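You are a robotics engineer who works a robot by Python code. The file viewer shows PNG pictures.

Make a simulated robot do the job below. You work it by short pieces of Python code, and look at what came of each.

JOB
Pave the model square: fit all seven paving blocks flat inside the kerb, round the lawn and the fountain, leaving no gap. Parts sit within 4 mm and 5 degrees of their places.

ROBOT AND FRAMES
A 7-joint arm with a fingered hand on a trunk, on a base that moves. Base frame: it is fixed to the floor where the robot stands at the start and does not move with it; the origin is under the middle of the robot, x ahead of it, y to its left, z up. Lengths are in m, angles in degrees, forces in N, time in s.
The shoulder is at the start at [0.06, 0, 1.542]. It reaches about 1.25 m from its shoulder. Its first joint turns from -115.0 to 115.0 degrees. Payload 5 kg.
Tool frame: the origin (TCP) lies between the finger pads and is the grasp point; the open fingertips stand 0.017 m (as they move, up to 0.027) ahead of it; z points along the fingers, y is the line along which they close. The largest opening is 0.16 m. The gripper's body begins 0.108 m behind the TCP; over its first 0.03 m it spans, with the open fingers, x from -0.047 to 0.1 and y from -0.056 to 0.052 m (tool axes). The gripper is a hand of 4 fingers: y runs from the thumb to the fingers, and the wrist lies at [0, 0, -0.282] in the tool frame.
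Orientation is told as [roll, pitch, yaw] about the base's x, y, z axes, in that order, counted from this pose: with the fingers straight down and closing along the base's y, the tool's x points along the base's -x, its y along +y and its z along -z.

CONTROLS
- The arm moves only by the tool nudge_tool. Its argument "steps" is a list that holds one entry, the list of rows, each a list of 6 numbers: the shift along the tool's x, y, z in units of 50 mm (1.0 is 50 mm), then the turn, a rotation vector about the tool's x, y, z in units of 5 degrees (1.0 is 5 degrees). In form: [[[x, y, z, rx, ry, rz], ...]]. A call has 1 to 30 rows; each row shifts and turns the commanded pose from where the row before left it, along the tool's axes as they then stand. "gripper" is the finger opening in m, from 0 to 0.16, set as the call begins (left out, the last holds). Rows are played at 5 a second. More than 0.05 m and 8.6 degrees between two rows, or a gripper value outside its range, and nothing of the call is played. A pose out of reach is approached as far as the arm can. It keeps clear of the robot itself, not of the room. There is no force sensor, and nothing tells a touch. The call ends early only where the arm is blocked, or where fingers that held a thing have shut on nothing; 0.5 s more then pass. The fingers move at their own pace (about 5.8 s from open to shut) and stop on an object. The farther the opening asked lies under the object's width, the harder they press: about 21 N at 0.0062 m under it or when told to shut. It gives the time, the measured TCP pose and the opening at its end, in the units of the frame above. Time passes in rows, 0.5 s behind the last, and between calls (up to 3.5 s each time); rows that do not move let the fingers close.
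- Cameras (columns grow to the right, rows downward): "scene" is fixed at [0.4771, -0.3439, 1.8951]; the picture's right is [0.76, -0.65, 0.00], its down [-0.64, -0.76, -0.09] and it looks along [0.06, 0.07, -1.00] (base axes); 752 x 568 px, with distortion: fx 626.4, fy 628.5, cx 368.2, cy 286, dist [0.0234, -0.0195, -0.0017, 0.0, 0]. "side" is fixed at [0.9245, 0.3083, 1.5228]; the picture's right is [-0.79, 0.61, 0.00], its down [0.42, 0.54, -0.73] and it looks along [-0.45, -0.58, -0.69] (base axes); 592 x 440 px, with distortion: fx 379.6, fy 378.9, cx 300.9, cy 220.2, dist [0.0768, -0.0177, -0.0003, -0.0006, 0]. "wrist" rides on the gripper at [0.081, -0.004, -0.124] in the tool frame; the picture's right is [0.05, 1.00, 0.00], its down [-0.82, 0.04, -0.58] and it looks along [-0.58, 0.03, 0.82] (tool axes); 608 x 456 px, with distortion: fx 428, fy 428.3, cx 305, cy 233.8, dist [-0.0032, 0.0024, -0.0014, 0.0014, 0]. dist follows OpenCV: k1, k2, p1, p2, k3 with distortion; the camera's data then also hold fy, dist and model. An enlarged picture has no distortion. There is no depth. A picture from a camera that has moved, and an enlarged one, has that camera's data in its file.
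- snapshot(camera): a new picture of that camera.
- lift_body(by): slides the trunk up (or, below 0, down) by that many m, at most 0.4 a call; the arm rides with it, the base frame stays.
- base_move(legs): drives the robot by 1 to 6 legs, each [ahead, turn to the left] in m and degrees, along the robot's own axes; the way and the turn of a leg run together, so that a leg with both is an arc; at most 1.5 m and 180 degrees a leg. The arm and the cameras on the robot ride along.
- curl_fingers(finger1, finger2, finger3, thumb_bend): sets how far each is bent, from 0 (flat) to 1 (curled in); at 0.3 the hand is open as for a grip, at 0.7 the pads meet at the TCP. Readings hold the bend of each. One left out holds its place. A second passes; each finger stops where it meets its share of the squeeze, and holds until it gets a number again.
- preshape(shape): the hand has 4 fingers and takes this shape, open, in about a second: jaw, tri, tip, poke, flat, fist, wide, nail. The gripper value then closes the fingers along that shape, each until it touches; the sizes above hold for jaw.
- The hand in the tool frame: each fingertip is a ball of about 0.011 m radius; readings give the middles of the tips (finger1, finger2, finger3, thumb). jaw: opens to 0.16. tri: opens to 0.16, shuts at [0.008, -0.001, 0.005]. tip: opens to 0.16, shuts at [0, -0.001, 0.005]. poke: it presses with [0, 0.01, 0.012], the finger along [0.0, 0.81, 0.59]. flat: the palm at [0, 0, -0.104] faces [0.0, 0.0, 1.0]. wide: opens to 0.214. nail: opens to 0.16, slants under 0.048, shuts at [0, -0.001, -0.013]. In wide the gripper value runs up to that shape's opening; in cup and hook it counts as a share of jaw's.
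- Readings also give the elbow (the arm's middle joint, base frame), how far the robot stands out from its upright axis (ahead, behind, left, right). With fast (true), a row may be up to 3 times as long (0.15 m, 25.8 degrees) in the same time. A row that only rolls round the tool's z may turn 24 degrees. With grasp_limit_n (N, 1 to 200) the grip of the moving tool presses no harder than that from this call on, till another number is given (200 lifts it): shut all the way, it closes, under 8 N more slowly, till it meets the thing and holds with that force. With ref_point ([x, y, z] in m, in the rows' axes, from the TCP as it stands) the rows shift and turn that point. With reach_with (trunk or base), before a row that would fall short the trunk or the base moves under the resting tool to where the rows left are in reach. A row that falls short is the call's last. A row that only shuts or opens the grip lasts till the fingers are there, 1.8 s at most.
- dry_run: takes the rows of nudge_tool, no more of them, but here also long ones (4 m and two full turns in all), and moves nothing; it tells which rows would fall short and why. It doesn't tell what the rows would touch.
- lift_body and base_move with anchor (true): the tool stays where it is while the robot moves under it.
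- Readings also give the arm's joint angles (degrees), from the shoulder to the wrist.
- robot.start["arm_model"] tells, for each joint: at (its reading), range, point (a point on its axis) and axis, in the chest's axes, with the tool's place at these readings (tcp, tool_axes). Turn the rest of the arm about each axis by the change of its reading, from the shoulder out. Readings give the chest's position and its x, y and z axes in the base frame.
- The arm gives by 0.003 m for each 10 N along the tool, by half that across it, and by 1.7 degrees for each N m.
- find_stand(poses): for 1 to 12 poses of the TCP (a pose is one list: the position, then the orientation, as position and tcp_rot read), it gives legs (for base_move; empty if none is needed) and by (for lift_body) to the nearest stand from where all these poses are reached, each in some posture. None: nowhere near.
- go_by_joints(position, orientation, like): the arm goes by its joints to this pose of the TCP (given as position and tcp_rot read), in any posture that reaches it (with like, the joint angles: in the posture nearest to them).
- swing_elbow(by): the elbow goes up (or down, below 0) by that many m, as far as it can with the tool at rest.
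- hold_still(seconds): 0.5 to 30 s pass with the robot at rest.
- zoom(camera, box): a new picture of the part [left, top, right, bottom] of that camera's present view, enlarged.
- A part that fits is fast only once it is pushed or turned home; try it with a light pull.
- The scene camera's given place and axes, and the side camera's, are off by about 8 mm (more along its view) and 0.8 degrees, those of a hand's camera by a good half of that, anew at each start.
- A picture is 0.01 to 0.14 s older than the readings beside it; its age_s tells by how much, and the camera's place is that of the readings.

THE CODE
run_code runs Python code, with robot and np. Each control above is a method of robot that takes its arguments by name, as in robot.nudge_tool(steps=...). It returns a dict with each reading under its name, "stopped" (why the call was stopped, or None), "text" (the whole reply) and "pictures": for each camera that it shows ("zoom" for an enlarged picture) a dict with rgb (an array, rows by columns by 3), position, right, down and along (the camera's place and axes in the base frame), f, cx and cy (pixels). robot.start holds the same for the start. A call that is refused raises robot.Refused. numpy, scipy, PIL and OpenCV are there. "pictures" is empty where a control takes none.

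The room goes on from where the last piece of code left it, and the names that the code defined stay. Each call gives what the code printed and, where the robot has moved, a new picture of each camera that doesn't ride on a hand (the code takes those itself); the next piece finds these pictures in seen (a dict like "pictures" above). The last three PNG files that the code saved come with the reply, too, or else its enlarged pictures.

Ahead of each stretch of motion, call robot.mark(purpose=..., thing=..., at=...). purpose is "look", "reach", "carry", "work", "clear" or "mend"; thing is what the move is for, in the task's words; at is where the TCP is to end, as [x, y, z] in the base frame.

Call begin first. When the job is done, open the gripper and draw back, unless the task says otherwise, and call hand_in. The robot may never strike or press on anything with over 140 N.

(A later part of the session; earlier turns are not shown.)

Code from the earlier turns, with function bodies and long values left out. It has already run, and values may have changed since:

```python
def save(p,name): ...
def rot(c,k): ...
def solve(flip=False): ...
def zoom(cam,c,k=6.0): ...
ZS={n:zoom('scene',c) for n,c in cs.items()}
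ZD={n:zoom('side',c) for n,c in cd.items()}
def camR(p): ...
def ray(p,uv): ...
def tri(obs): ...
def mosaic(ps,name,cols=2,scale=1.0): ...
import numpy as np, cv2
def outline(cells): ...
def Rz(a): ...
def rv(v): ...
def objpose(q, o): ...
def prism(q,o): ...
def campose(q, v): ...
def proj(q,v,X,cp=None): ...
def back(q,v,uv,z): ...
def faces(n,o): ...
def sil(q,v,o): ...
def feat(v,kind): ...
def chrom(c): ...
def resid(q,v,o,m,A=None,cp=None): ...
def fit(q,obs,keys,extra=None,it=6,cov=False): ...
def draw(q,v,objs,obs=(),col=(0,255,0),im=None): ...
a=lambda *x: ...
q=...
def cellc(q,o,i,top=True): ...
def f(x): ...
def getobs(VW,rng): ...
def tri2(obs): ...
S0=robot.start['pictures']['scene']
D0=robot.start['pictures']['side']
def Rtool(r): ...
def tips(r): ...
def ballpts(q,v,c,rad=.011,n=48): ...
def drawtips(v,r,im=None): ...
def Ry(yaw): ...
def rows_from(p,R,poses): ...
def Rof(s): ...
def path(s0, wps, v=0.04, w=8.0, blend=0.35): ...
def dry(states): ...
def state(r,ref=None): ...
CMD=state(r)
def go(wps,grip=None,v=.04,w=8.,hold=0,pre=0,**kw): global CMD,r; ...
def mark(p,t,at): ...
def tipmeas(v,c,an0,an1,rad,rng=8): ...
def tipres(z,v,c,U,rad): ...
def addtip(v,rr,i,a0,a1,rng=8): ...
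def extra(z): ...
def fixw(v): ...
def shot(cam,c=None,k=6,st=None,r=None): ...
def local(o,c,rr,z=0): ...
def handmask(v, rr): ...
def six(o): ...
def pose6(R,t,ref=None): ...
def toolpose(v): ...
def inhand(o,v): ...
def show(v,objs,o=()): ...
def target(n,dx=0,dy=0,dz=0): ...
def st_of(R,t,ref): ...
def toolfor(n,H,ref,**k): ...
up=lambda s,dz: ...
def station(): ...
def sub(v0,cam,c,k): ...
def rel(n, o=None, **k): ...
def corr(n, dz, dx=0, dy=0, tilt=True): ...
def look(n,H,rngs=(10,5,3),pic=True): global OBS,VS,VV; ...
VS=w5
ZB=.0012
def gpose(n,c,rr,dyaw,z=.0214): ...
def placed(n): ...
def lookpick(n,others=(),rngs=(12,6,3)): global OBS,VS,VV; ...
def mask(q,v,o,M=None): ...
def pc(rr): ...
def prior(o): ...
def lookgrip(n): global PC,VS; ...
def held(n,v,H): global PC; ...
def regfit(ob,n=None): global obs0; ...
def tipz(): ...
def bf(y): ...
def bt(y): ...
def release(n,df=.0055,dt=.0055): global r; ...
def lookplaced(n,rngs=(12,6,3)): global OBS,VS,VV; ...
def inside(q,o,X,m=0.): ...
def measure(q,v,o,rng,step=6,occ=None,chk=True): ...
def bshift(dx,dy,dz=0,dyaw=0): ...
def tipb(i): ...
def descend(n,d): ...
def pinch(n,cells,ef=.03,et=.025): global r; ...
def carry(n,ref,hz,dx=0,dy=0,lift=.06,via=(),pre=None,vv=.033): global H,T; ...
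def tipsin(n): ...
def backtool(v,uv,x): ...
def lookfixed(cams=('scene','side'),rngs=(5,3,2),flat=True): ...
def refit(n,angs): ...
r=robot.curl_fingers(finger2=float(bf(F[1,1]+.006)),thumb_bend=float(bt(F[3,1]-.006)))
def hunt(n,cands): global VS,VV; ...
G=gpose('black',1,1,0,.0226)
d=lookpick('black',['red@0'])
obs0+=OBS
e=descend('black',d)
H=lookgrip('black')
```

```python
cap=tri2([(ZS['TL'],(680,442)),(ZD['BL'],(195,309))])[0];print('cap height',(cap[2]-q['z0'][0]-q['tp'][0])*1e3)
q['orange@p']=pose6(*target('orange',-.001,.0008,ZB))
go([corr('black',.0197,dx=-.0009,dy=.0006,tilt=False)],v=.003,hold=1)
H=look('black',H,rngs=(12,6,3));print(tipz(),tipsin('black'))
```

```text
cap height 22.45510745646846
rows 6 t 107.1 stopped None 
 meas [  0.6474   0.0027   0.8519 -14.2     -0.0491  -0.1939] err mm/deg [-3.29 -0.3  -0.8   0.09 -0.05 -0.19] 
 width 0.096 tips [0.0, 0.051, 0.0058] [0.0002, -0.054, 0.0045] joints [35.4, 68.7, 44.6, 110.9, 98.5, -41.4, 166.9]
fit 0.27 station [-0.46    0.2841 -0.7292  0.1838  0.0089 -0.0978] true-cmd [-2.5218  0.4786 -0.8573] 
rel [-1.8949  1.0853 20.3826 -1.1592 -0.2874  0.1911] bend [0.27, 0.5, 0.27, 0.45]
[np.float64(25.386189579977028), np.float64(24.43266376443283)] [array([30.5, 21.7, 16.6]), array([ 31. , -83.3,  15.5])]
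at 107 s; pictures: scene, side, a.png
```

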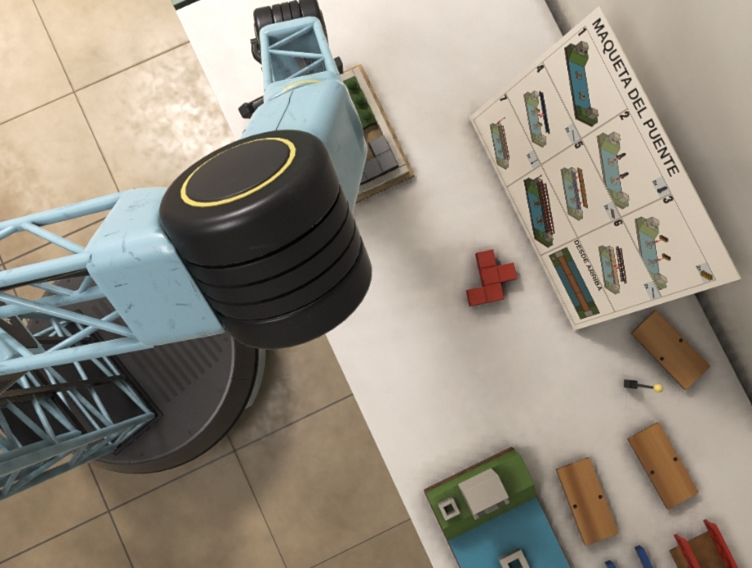

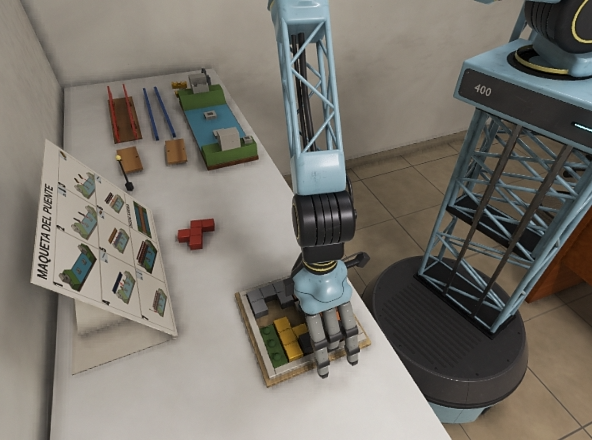

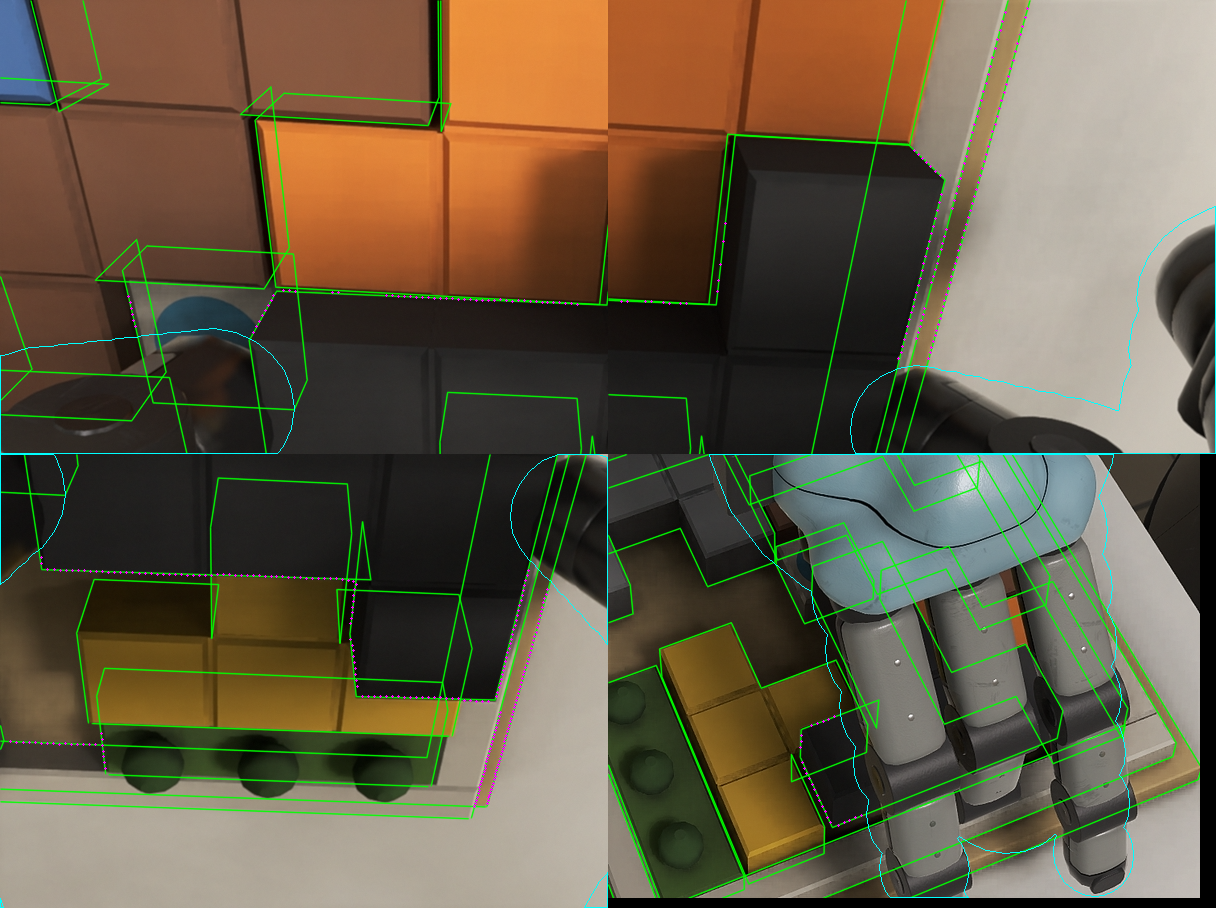

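```python
mark('clear','black paving block',CMD)
go([bshift(.0008,-.0004,-.0007)],grip=.098,hold=4)
q['black@h']=pose6(*target('black',-.001,.0004,ZB))
lookplaced('black',rngs=(8,4,3))
```

```text
rows 5 t 108.6 stopped None 
 meas [  0.6484   0.0033   0.8513 -14.2     -0.0491  -0.1939] err mm/deg [-2.96  0.89 -0.7   0.09 -0.05 -0.19] 
 width 0.0944 tips [-0.0004, 0.0579, 0.0063] [-0.0001, -0.061, 0.0044] joints [35.4, 68.9, 44.5, 110.8, 98.5, -41.4, 166.7]
fit 0.2 true-cmd [-2.4728  0.5341 -1.324 ]
brown@p [-1.67 -0.01  1.69 -0.55  1.97 -0.17]
yellow@p [-0.44  0.44  1.5   0.35 -1.04  0.39]
blue@p [ 0.15  0.36  1.22 -0.05  0.01  1.16]
gray@p [-0.17  0.88  1.35  0.08 -0.13  0.65]
orange@p [-1.    0.55  1.75  0.54  0.54 -0.01]
black@p [-1.94 -0.18  1.32  0.8   0.29  0.02]
at 109 s; pictures: scene, side, a.png
```

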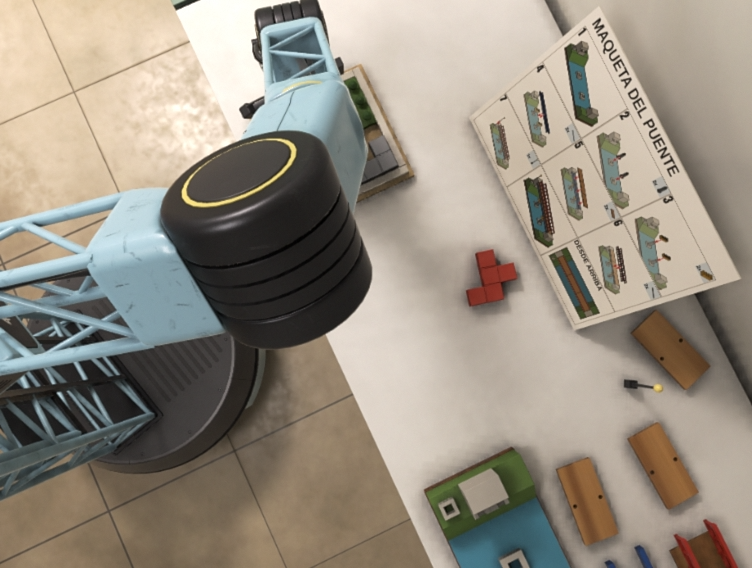

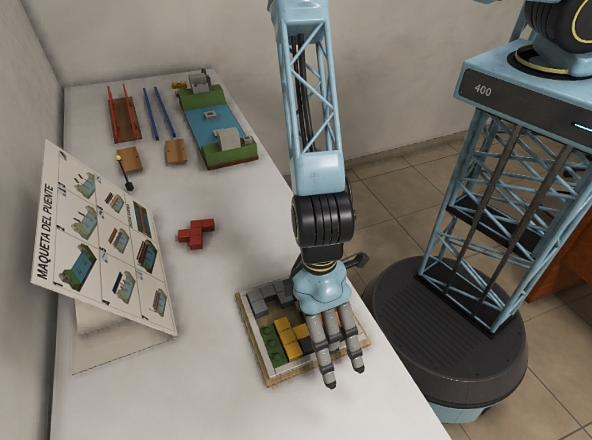

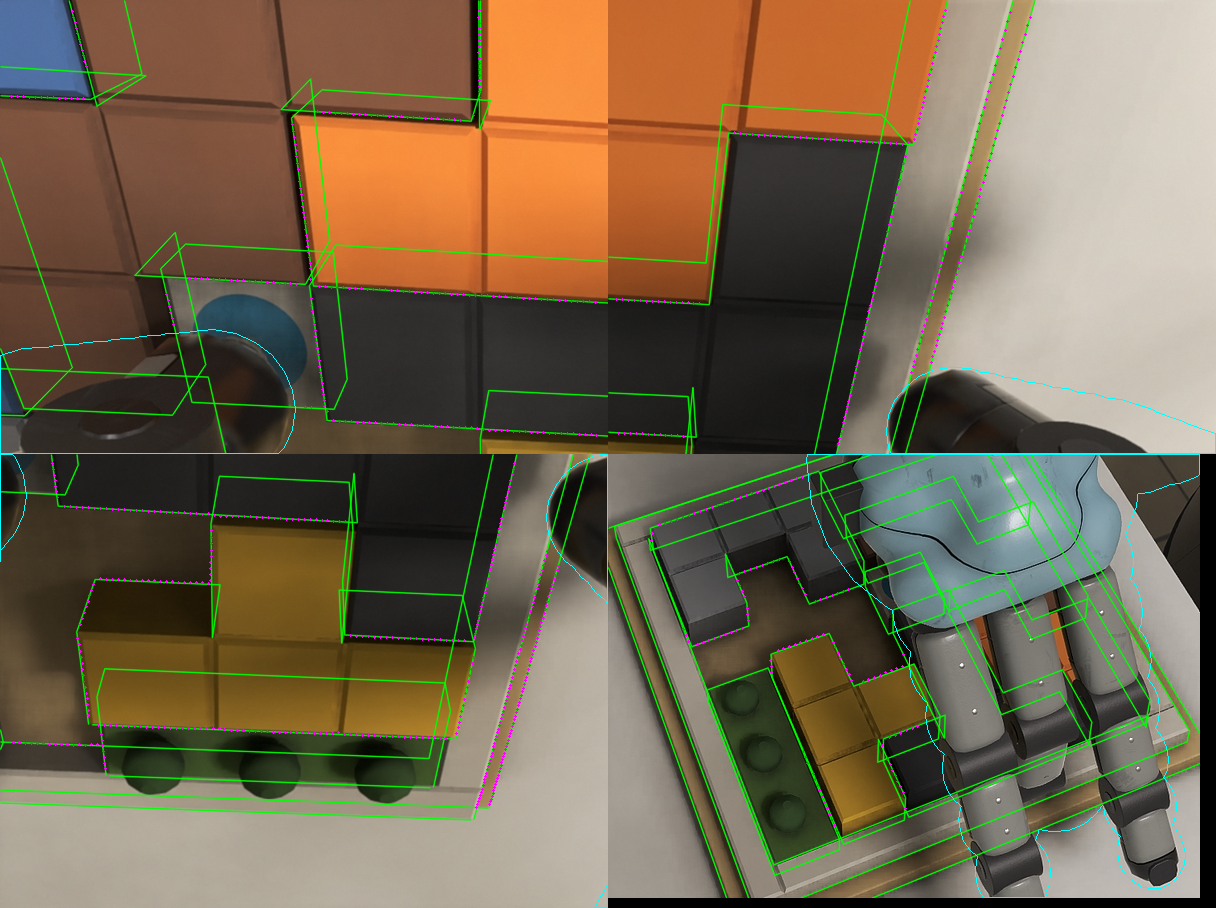

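```python
G=gpose('red',1.5,1.085,90,.0226);print(G)
SH=[tri2([(S0,u),(D0,w_)])[0] for u,w_ in[((471,120),(178,336)),((598,8),(31,283)),((739,279),(46,140))]]
nn=np.cross(SH[1]-SH[0],SH[2]-SH[0]);nn/=np.linalg.norm(nn)*np.sign(nn[2])
cl=[nn@(G[:3]+Rof(G)@a(*x)-SH[0])-rad for x,rad in[((0,-.05,.004),.013),((0,-.058,-.024),.02),((0,-.067,-.057),.022),((0,-.03,-.12),.05),((.085,0,-.125),.025)]];print(np.round(cl,3));assert min(cl)>.012
mark('clear','black paving block',up(CMD,.04))
go([up(CMD,.04)],v=.025)
mark('reach','red paving block',G)
go([up(G,.08)+a(-.008,0,0,0,0,0),up(G,.04)],grip=.071,v=a(.036,.013),w=7)
d=lookpick('red')
for n,x in dict(orange=(-.001,.0008),brown=(-.0009,-.0001)).items(): q[n+'@p']=pose6(*target(n,*x,ZB))
lookfixed()
```

```text
[ 0.7271 -0.4126  0.8233 61.8097  0.      0.    ]
[0.024 0.024 0.031 0.066 0.136]
rows 4 t 109.8 stopped None 
 meas [  0.6504   0.0031   0.8923 -14.2     -0.0491  -0.1939] err mm/deg [-0.96  0.69  0.3   0.09 -0.05 -0.19] 
 width 0.0971 tips [-0.0002, 0.0585, 0.006] [-0.0006, -0.0628, 0.0044] joints [36.9, 65.4, 47.1, 112.3, 102.4, -42.9, 164.4]
rows 17 t 113.5 stopped None 
 meas [ 0.7262 -0.4131  0.864  61.9    -0.0942 -0.1764] err mm/deg [-0.94 -0.54  0.65  0.09 -0.09 -0.18] 
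 width 0.0711 tips [-0.0003, 0.0457, 0.0066] [0.0001, -0.049, 0.0032] joints [62.3, 81.4, 55.2, 77.6, 108.2, -58.6, 35.6]
fit 0.28 true-cmd [-2.0167 -1.3508  1.0994] [-0.0012  0.0158 -0.0004]
brown@p [-0.67 -0.07  1.76  0.09  0.16  0.18]
yellow@p [-0.69  0.3   1.58  0.13  0.08  0.4 ]
blue@p [ 0.05  0.2   1.69 -0.04  0.04  0.92]
gray@p [-0.33  0.91  1.24  0.02  0.02  0.63]
orange@p [-0.7   0.19  1.91 -0.1   0.05 -0.15]
black@p [-1.58 -0.32  1.18 -0.25  0.02 -0.23]
board moved [-0.0366  0.0113  0.0367]
at 114 s; pictures: scene, side, a.png, b.png
```

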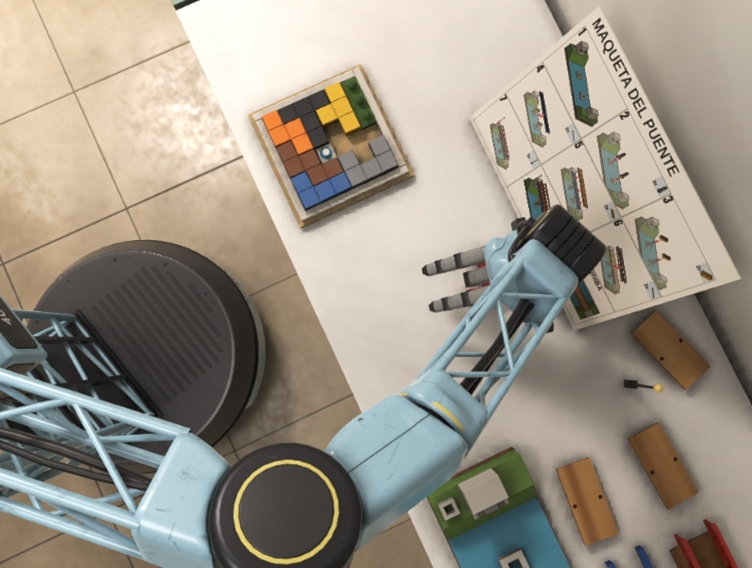

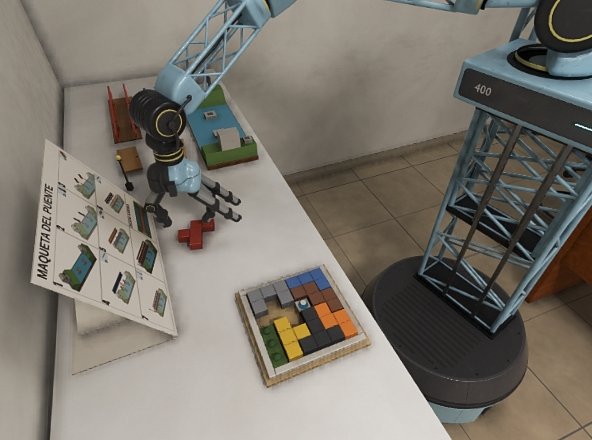

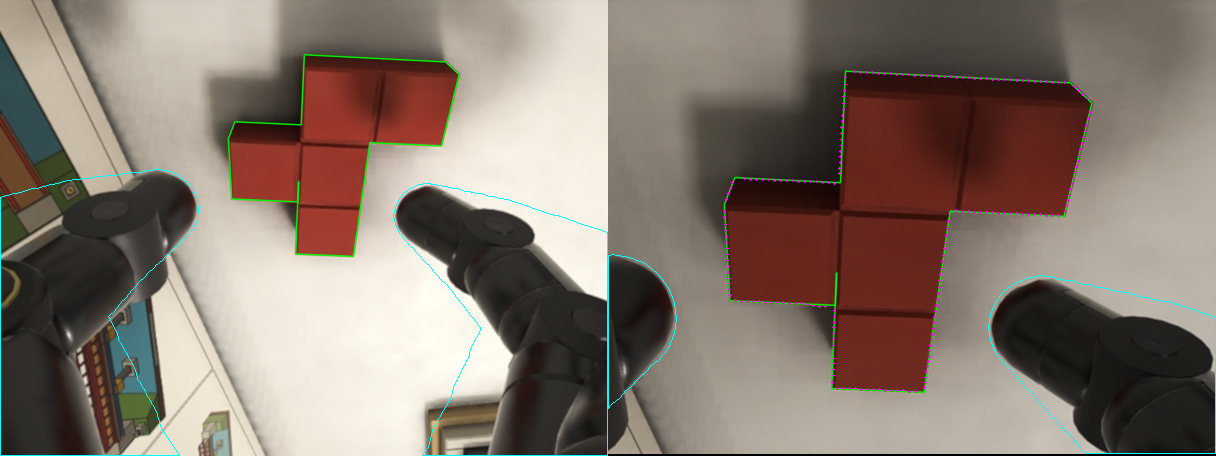

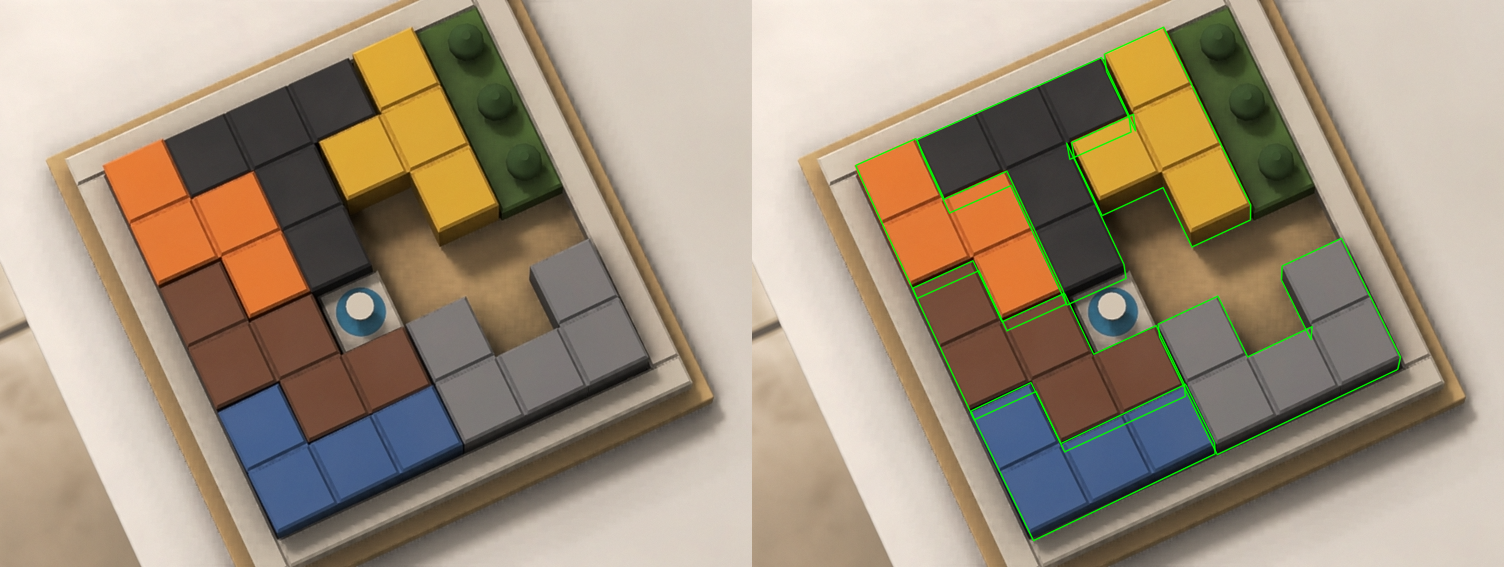

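```python
obs0+=OBS
OFF=a(-.0016,-.0007,-.0018)
e=descend('red',d)
assert -1.3<e[2]<1.0
go([],grip=.045,grasp_limit_n=20);print(r['bend'])
H=lookgrip('red');print(tipsin('red'))
```

```text
rows 5 t 115.0 stopped None 
 meas [ 0.7275 -0.4114  0.8235 61.9    -0.0942 -0.1764] err mm/deg [-1.4   0.2  -0.49  0.09 -0.09 -0.18] 
 width 0.0711 tips [-0.0003, 0.0457, 0.0066] [0.0001, -0.049, 0.0032] joints [61.0, 84.5, 53.6, 75.1, 107.0, -56.8, 35.3]
fit 0.26 true-cmd [-1.2482 -1.405  -0.7003] [ 0.0118  0.0026 -0.0231]
to grasp [ 0.5185 -0.4447 -0.0601] in tool [ 0.147  -0.6671  0.0601]
rows 1 t 117.0 stopped None 
 meas [ 0.7281 -0.4128  0.8239 61.9    -0.0942 -0.1764] err mm/deg [-0.8  -1.2  -0.09  0.09 -0.09 -0.18] 
 width 0.0537 tips [0.0005, 0.0375, 0.0059] [0.0002, -0.0391, 0.0034] joints [61.1, 84.4, 53.7, 75.2, 107.0, -56.7, 35.3]
[0.23, 0.57, 0.22, 0.56]
fit 0.21 moved [ 2.8115  0.2544 -0.1518  1.0754 -0.1741 -0.0021] top centre in tool [ 2.8703 13.9617  1.2425]
[array([  6.4, -33.5,  16. ]), array([ 83. , -33.1,  18.9])]
at 117 s; pictures: scene, side, a.png
```

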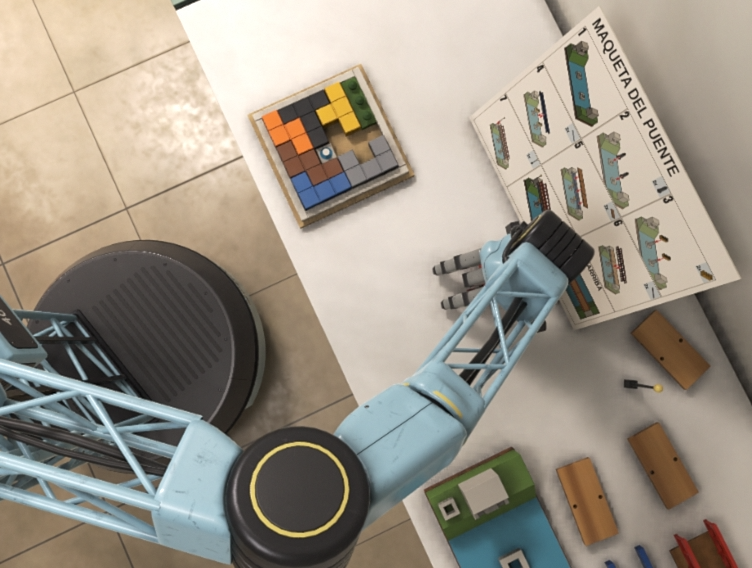

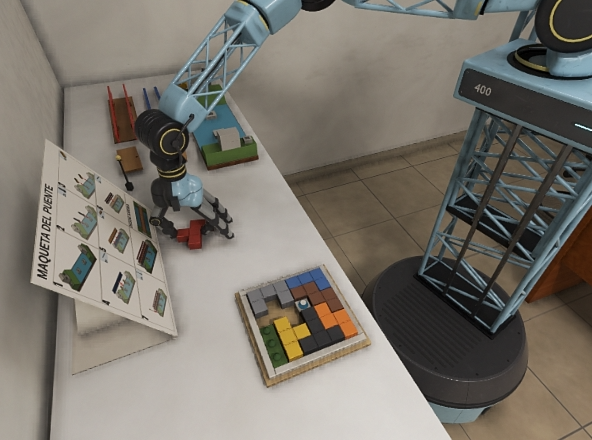

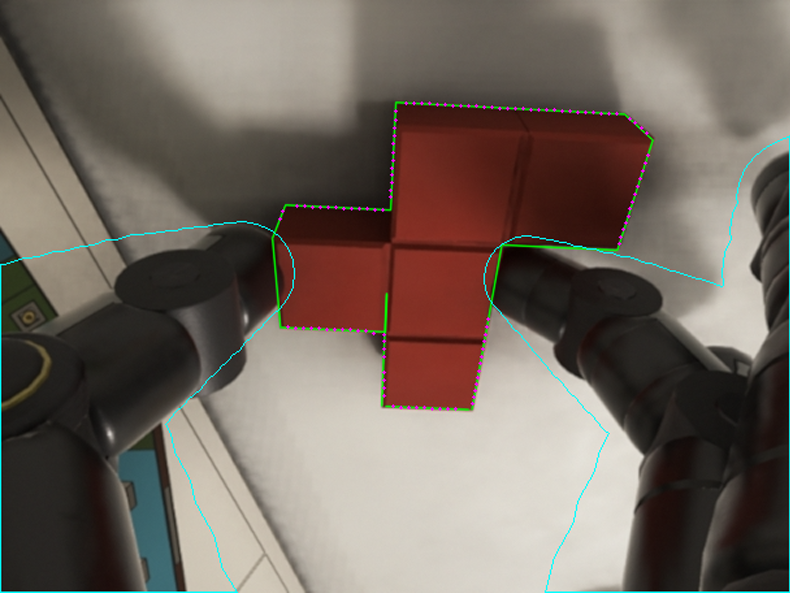

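```python
carry('red',-15,.029,dx=.0003,dy=.0003,lift=.07,vv=.034);print(tipz(),tipsin('red'))
```

```text
rows 18 t 120.8 stopped None 
 meas [  0.684   -0.0842   0.8623 -14.3997  -0.2657   0.1715] err mm/deg [-2.42 -0.68  0.43  0.22 -0.27  0.17] 
 width 0.0537 tips [0.0005, 0.0375, 0.0059] [0.0002, -0.0391, 0.0034] joints [41.3, 68.6, 44.5, 105.0, 105.2, -42.8, 152.4]
fit 0.19 station [-0.5565 -0.4804 -1.4422  0.0668 -0.0142 -0.0338] true-cmd [-2.5969 -0.5949 -0.5734] 
rel [-1.3837  0.187  29.6353 -0.9571 -0.0716 -0.0711] bend [0.23, 0.57, 0.27, 0.56]
[np.float64(34.39309522384355), np.float64(35.35087495771645)] [array([  6.7, -33.3,  15.9]), array([ 83.3, -32.6,  17.6])]
at 121 s; pictures: scene, side, a.png
```

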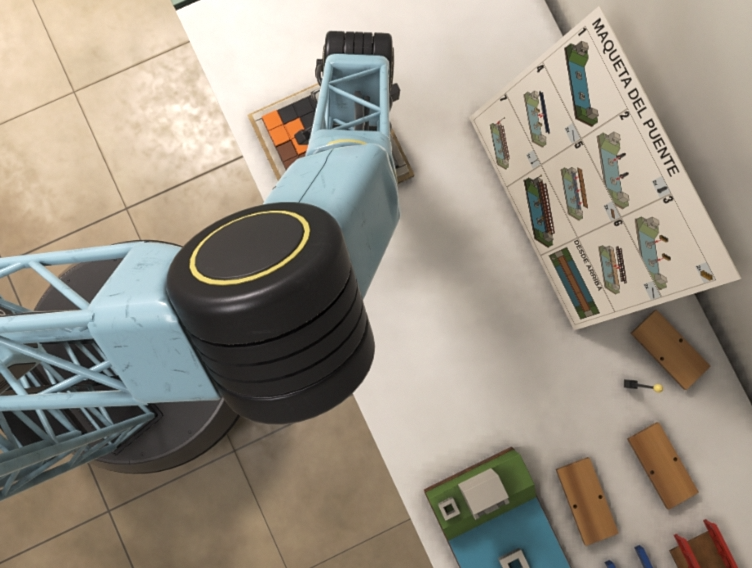

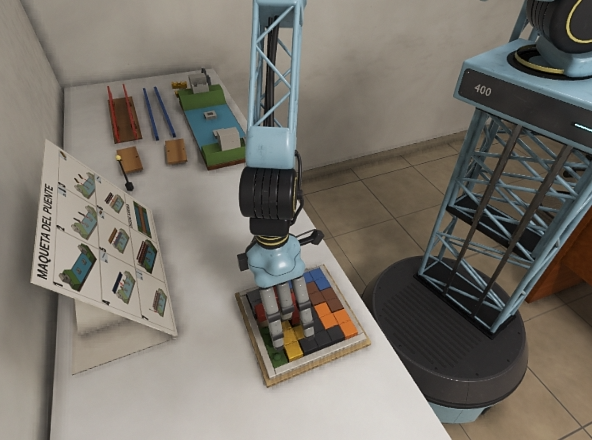

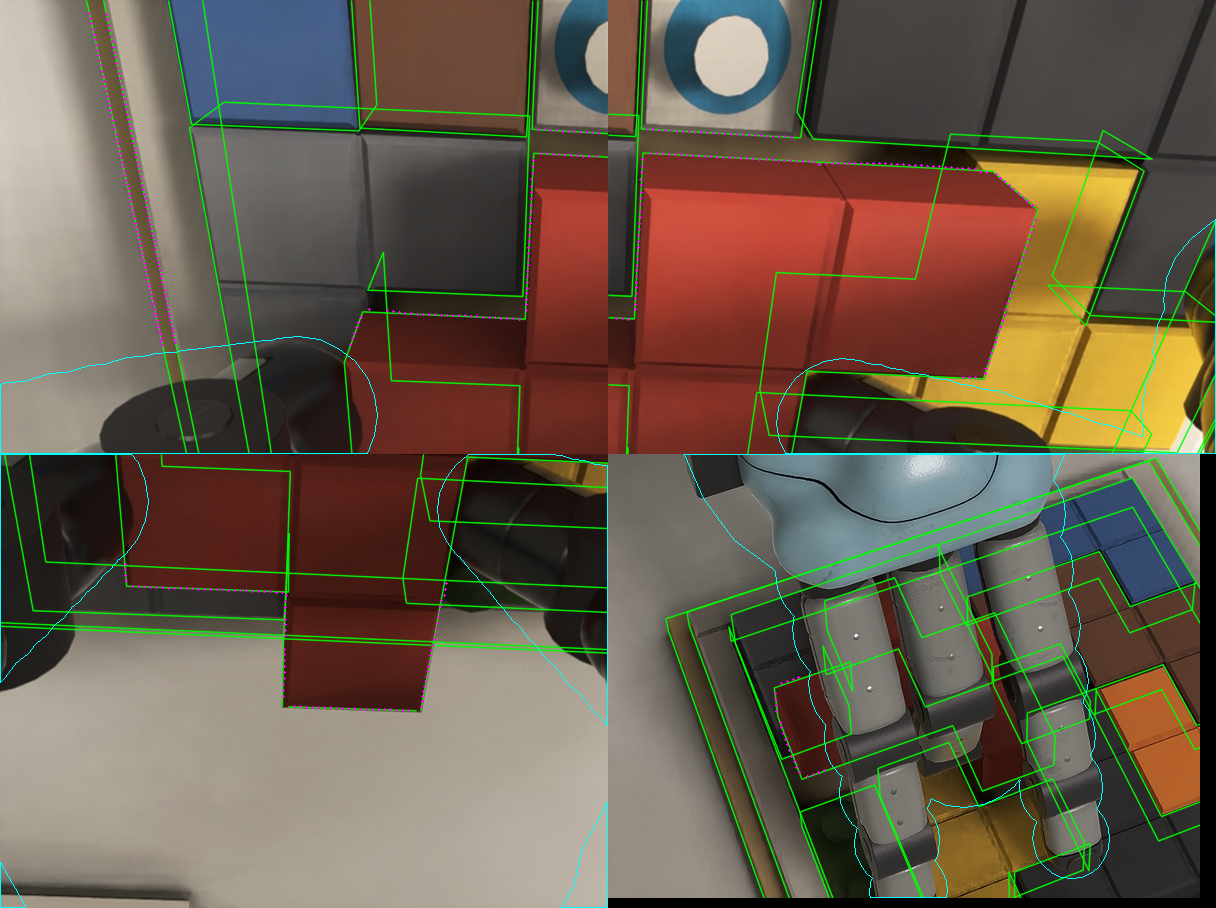

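```python
yw=a(0,0,0,.15,0,0)
M=corr('red',.025,dx=-.0002,dy=.0005,tilt=False)+yw;E=corr('red',.019,dx=-.0002,dy=.0005,tilt=False)+yw
go([M,E],v=.003,hold=1)
H=look('red',H,rngs=(12,6,3));print(tipz(),tipsin('red'))
```

```text
rows 7 t 122.4 stopped None 
 meas [  0.6852  -0.0832   0.8505 -14.2997  -0.266    0.171 ] err mm/deg [-2.46  0.32 -0.74  0.1  -0.27  0.17] 
 width 0.0537 tips [0.0005, 0.0375, 0.0059] [0.0002, -0.0391, 0.0034] joints [40.8, 69.6, 43.8, 104.2, 104.6, -42.4, 152.5]
fit 0.2 station [-0.2317 -0.9755 -1.1916  0.0674 -0.0399 -0.0604] true-cmd [-1.9207 -0.9086 -0.9761] 
rel [ 0.3399  0.2887 18.7782 -0.9663  0.3138  0.0121] bend [0.23, 0.57, 0.27, 0.56]
[np.float64(23.36407820837279), np.float64(24.30244845598957)] [array([  6.6, -33.2,  15.8]), array([ 83.2, -32.5,  17.4])]
at 122 s; pictures: scene, side, a.png
```

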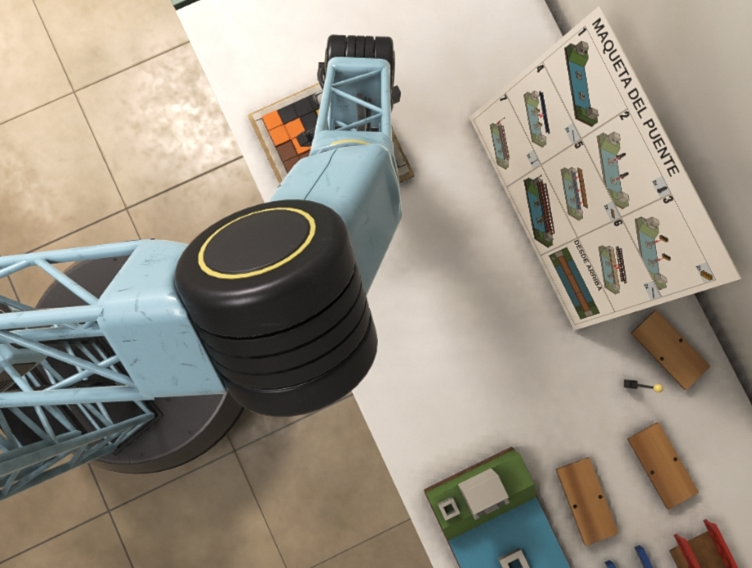

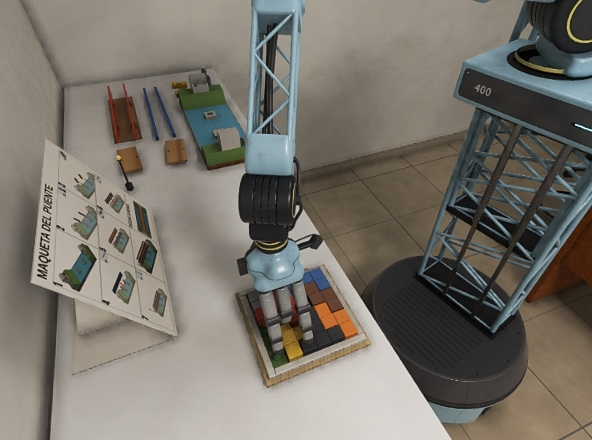

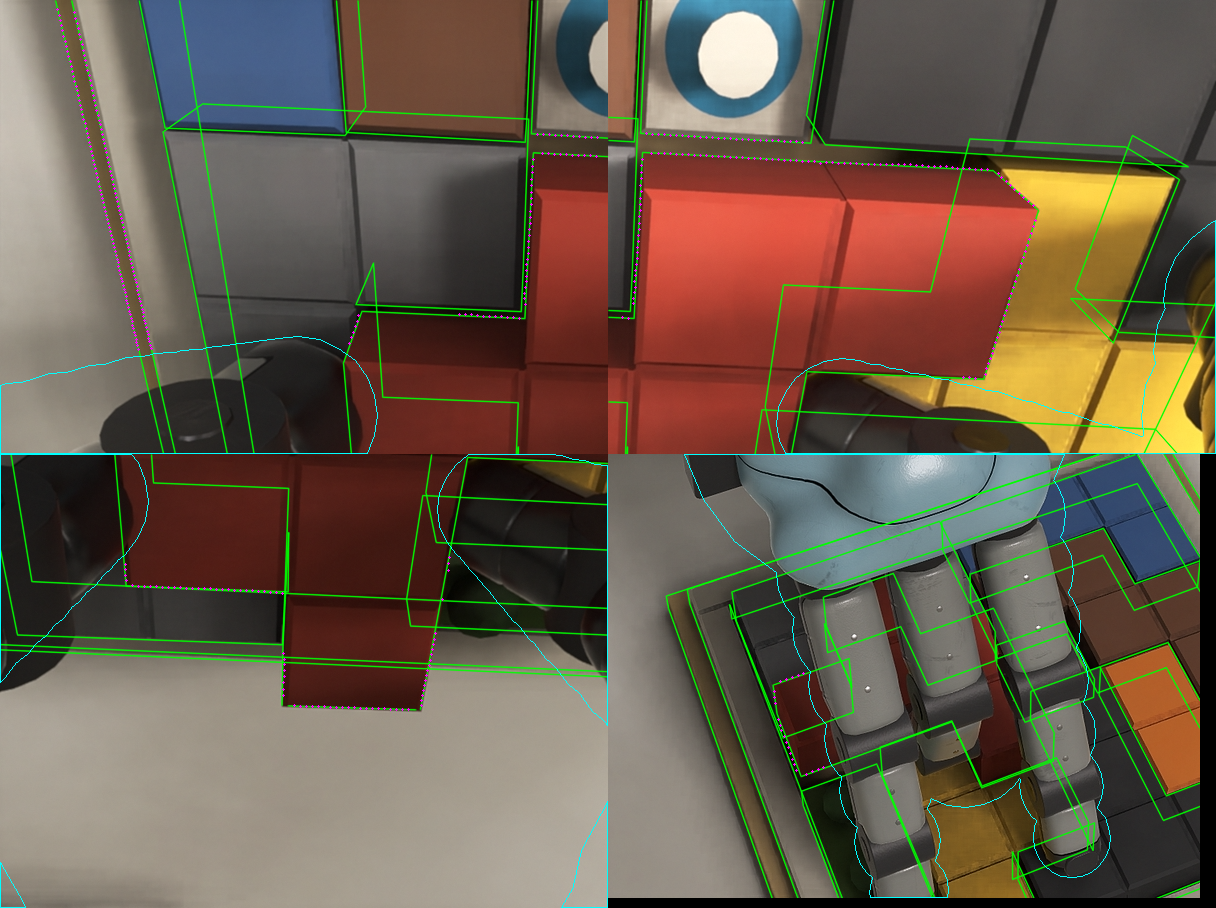

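```python
mark('clear','red paving block',CMD)
go([],grip=.067)
q['red@h']=pose6(*target('red',0,0,ZB))
lookplaced('red',rngs=(8,4,3))
mosaic([VV[0],sub(VS,'side',(285,315),6)],'b.png',scale=1.25)
```

```text
rows 1 t 123.9 stopped None 
 meas [  0.6852  -0.0833   0.8513 -14.3998  -0.1688   0.1466] err mm/deg [-2.46  0.22  0.06 -0.   -0.17  0.15] 
 width 0.0666 tips [-0.0003, 0.0442, 0.0063] [0.0004, -0.0458, 0.0043] joints [40.9, 69.6, 43.9, 104.2, 104.7, -42.4, 152.4]
fit 0.16 true-cmd [-1.9668 -0.8402  0.1959]
brown@p [-0.97 -0.45  1.6  -0.99 -0.13  0.07]
yellow@p [-1.52 -0.07  1.32 -0.99  1.52  0.28]
blue@p [-0.09 -0.21  1.32  0.07  0.1   1.13]
gray@p [ 0.38  0.28  0.26 -0.64  0.02 -0.  ]
orange@p [-1.27 -0.79  0.97 -0.   -0.38 -0.63]
black@p [-1.78 -0.38  0.58 -0.47  0.34  0.  ]
red@p [-0.29 -0.64  1.48 -0.1   0.83  0.54]
at 124 s; pictures: scene, side, a.png, b.png
```

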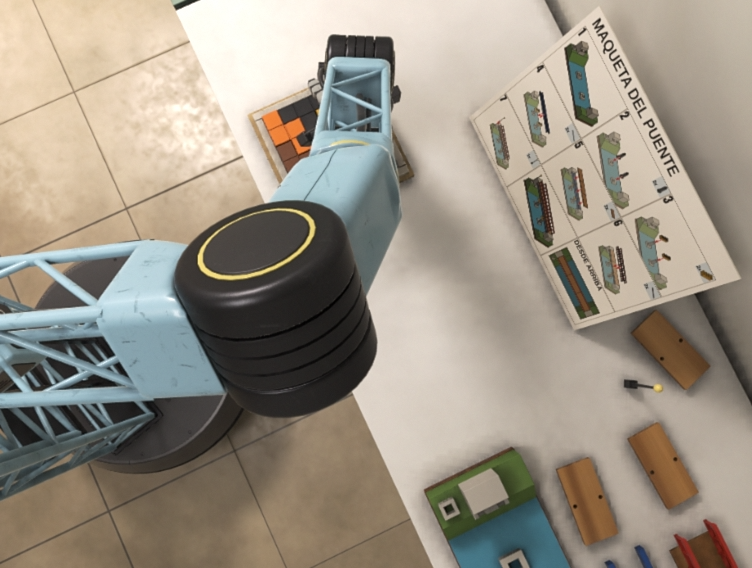

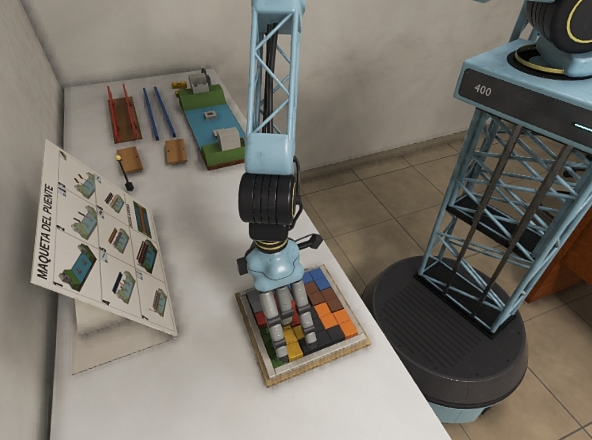

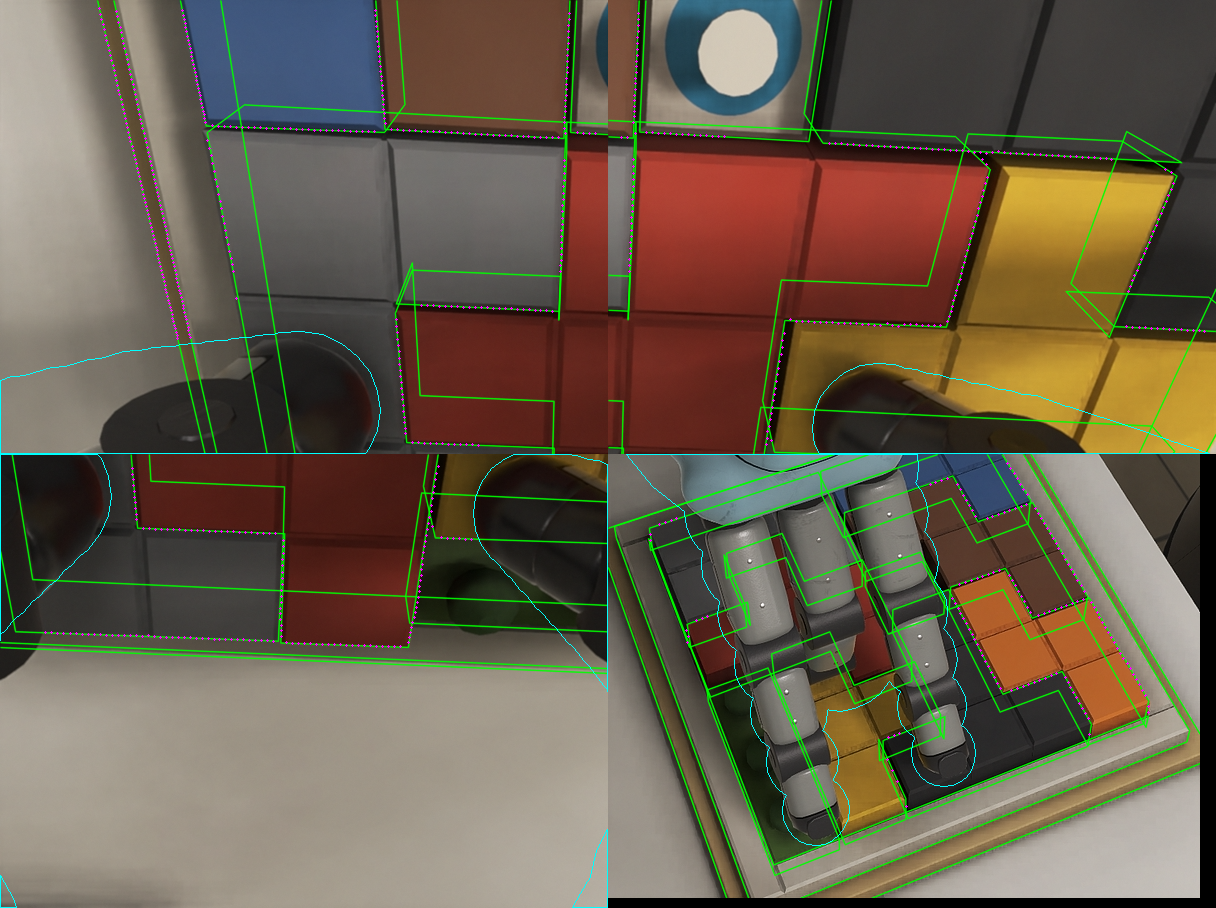

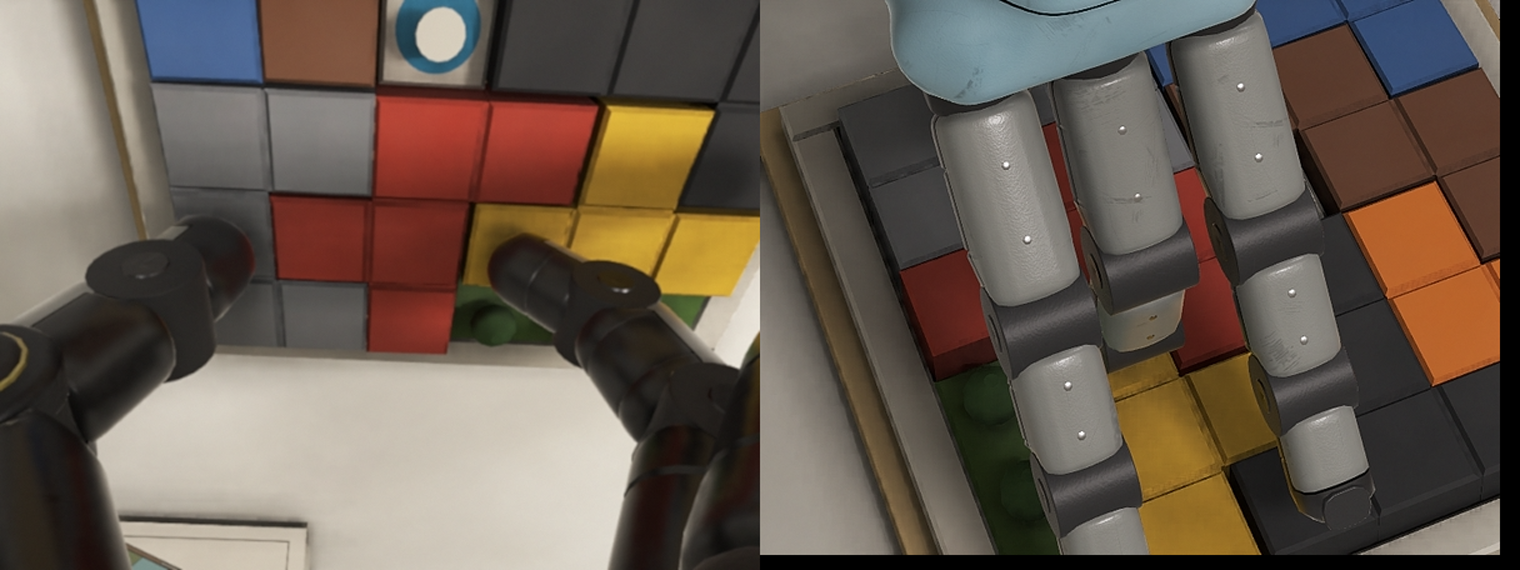

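```python
E=a(.57,-.36,1.0,CMD[3],0,0)
mark('clear','model square',E)
go([up(CMD,.07),E],grip=.16,v=a(.025,.03));print(r['bend'])
VS=station()
for n,x in dict(orange=(-.001,.0004),brown=(-.0009,-.0001),yellow=(-.0006,.0003),gray=(-.0002,.0003),black=(-.0017,-.0003),red=(-.0002,-.0005)).items(): q[n+'@p']=pose6(*target(n,*x,ZB))
lookfixed(flat=False)
mosaic([sub(VS,'side',(303,326),3.6)],'a.png',1,1.7)
dd=[]
for v0,c in[(S0,'scene'),(D0,'side')]:
    v=shot(c);dd.append(((v['rgb'].astype(int)+v0['rgb'])//2).astype(np.uint8))
mosaic(dd,'c.png')
```

```text
rows 15 t 127.4 stopped None 
 meas [  0.5678  -0.3621   0.9996 -14.2     -0.0969   0.0245] err mm/deg [-2.2  -2.1  -0.4   0.2  -0.1   0.02] 
 width 0.1591 tips [0.0001, 0.0908, 0.0059] [0.0003, -0.0922, 0.0035] joints [74.7, 57.4, 53.3, 109.6, 116.6, -48.9, 118.0]
[0.01, 0.3, 0.02, 0.31]
brown@p [-0.65 -0.06  1.85  0.16  0.32  0.17]
yellow@p [ 0.22  1.38  3.    0.94 -1.19  0.36]
blue@p [0.05 0.29 1.87 0.48 0.24 0.97]
gray@p [0.2  1.47 2.21 4.95 0.03 0.41]
orange@p [-0.8   0.57  2.53 -0.97  0.36 -0.21]
black@p [-1.51 -0.41  1.23 -1.32  0.1   0.12]
red@p [ 0.14 -0.14  1.78  0.39 -0.11  0.61]
board moved [-0.0668  0.0297  0.0348]
at 127 s; pictures: scene, side, b.png, a.png, c.png
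```

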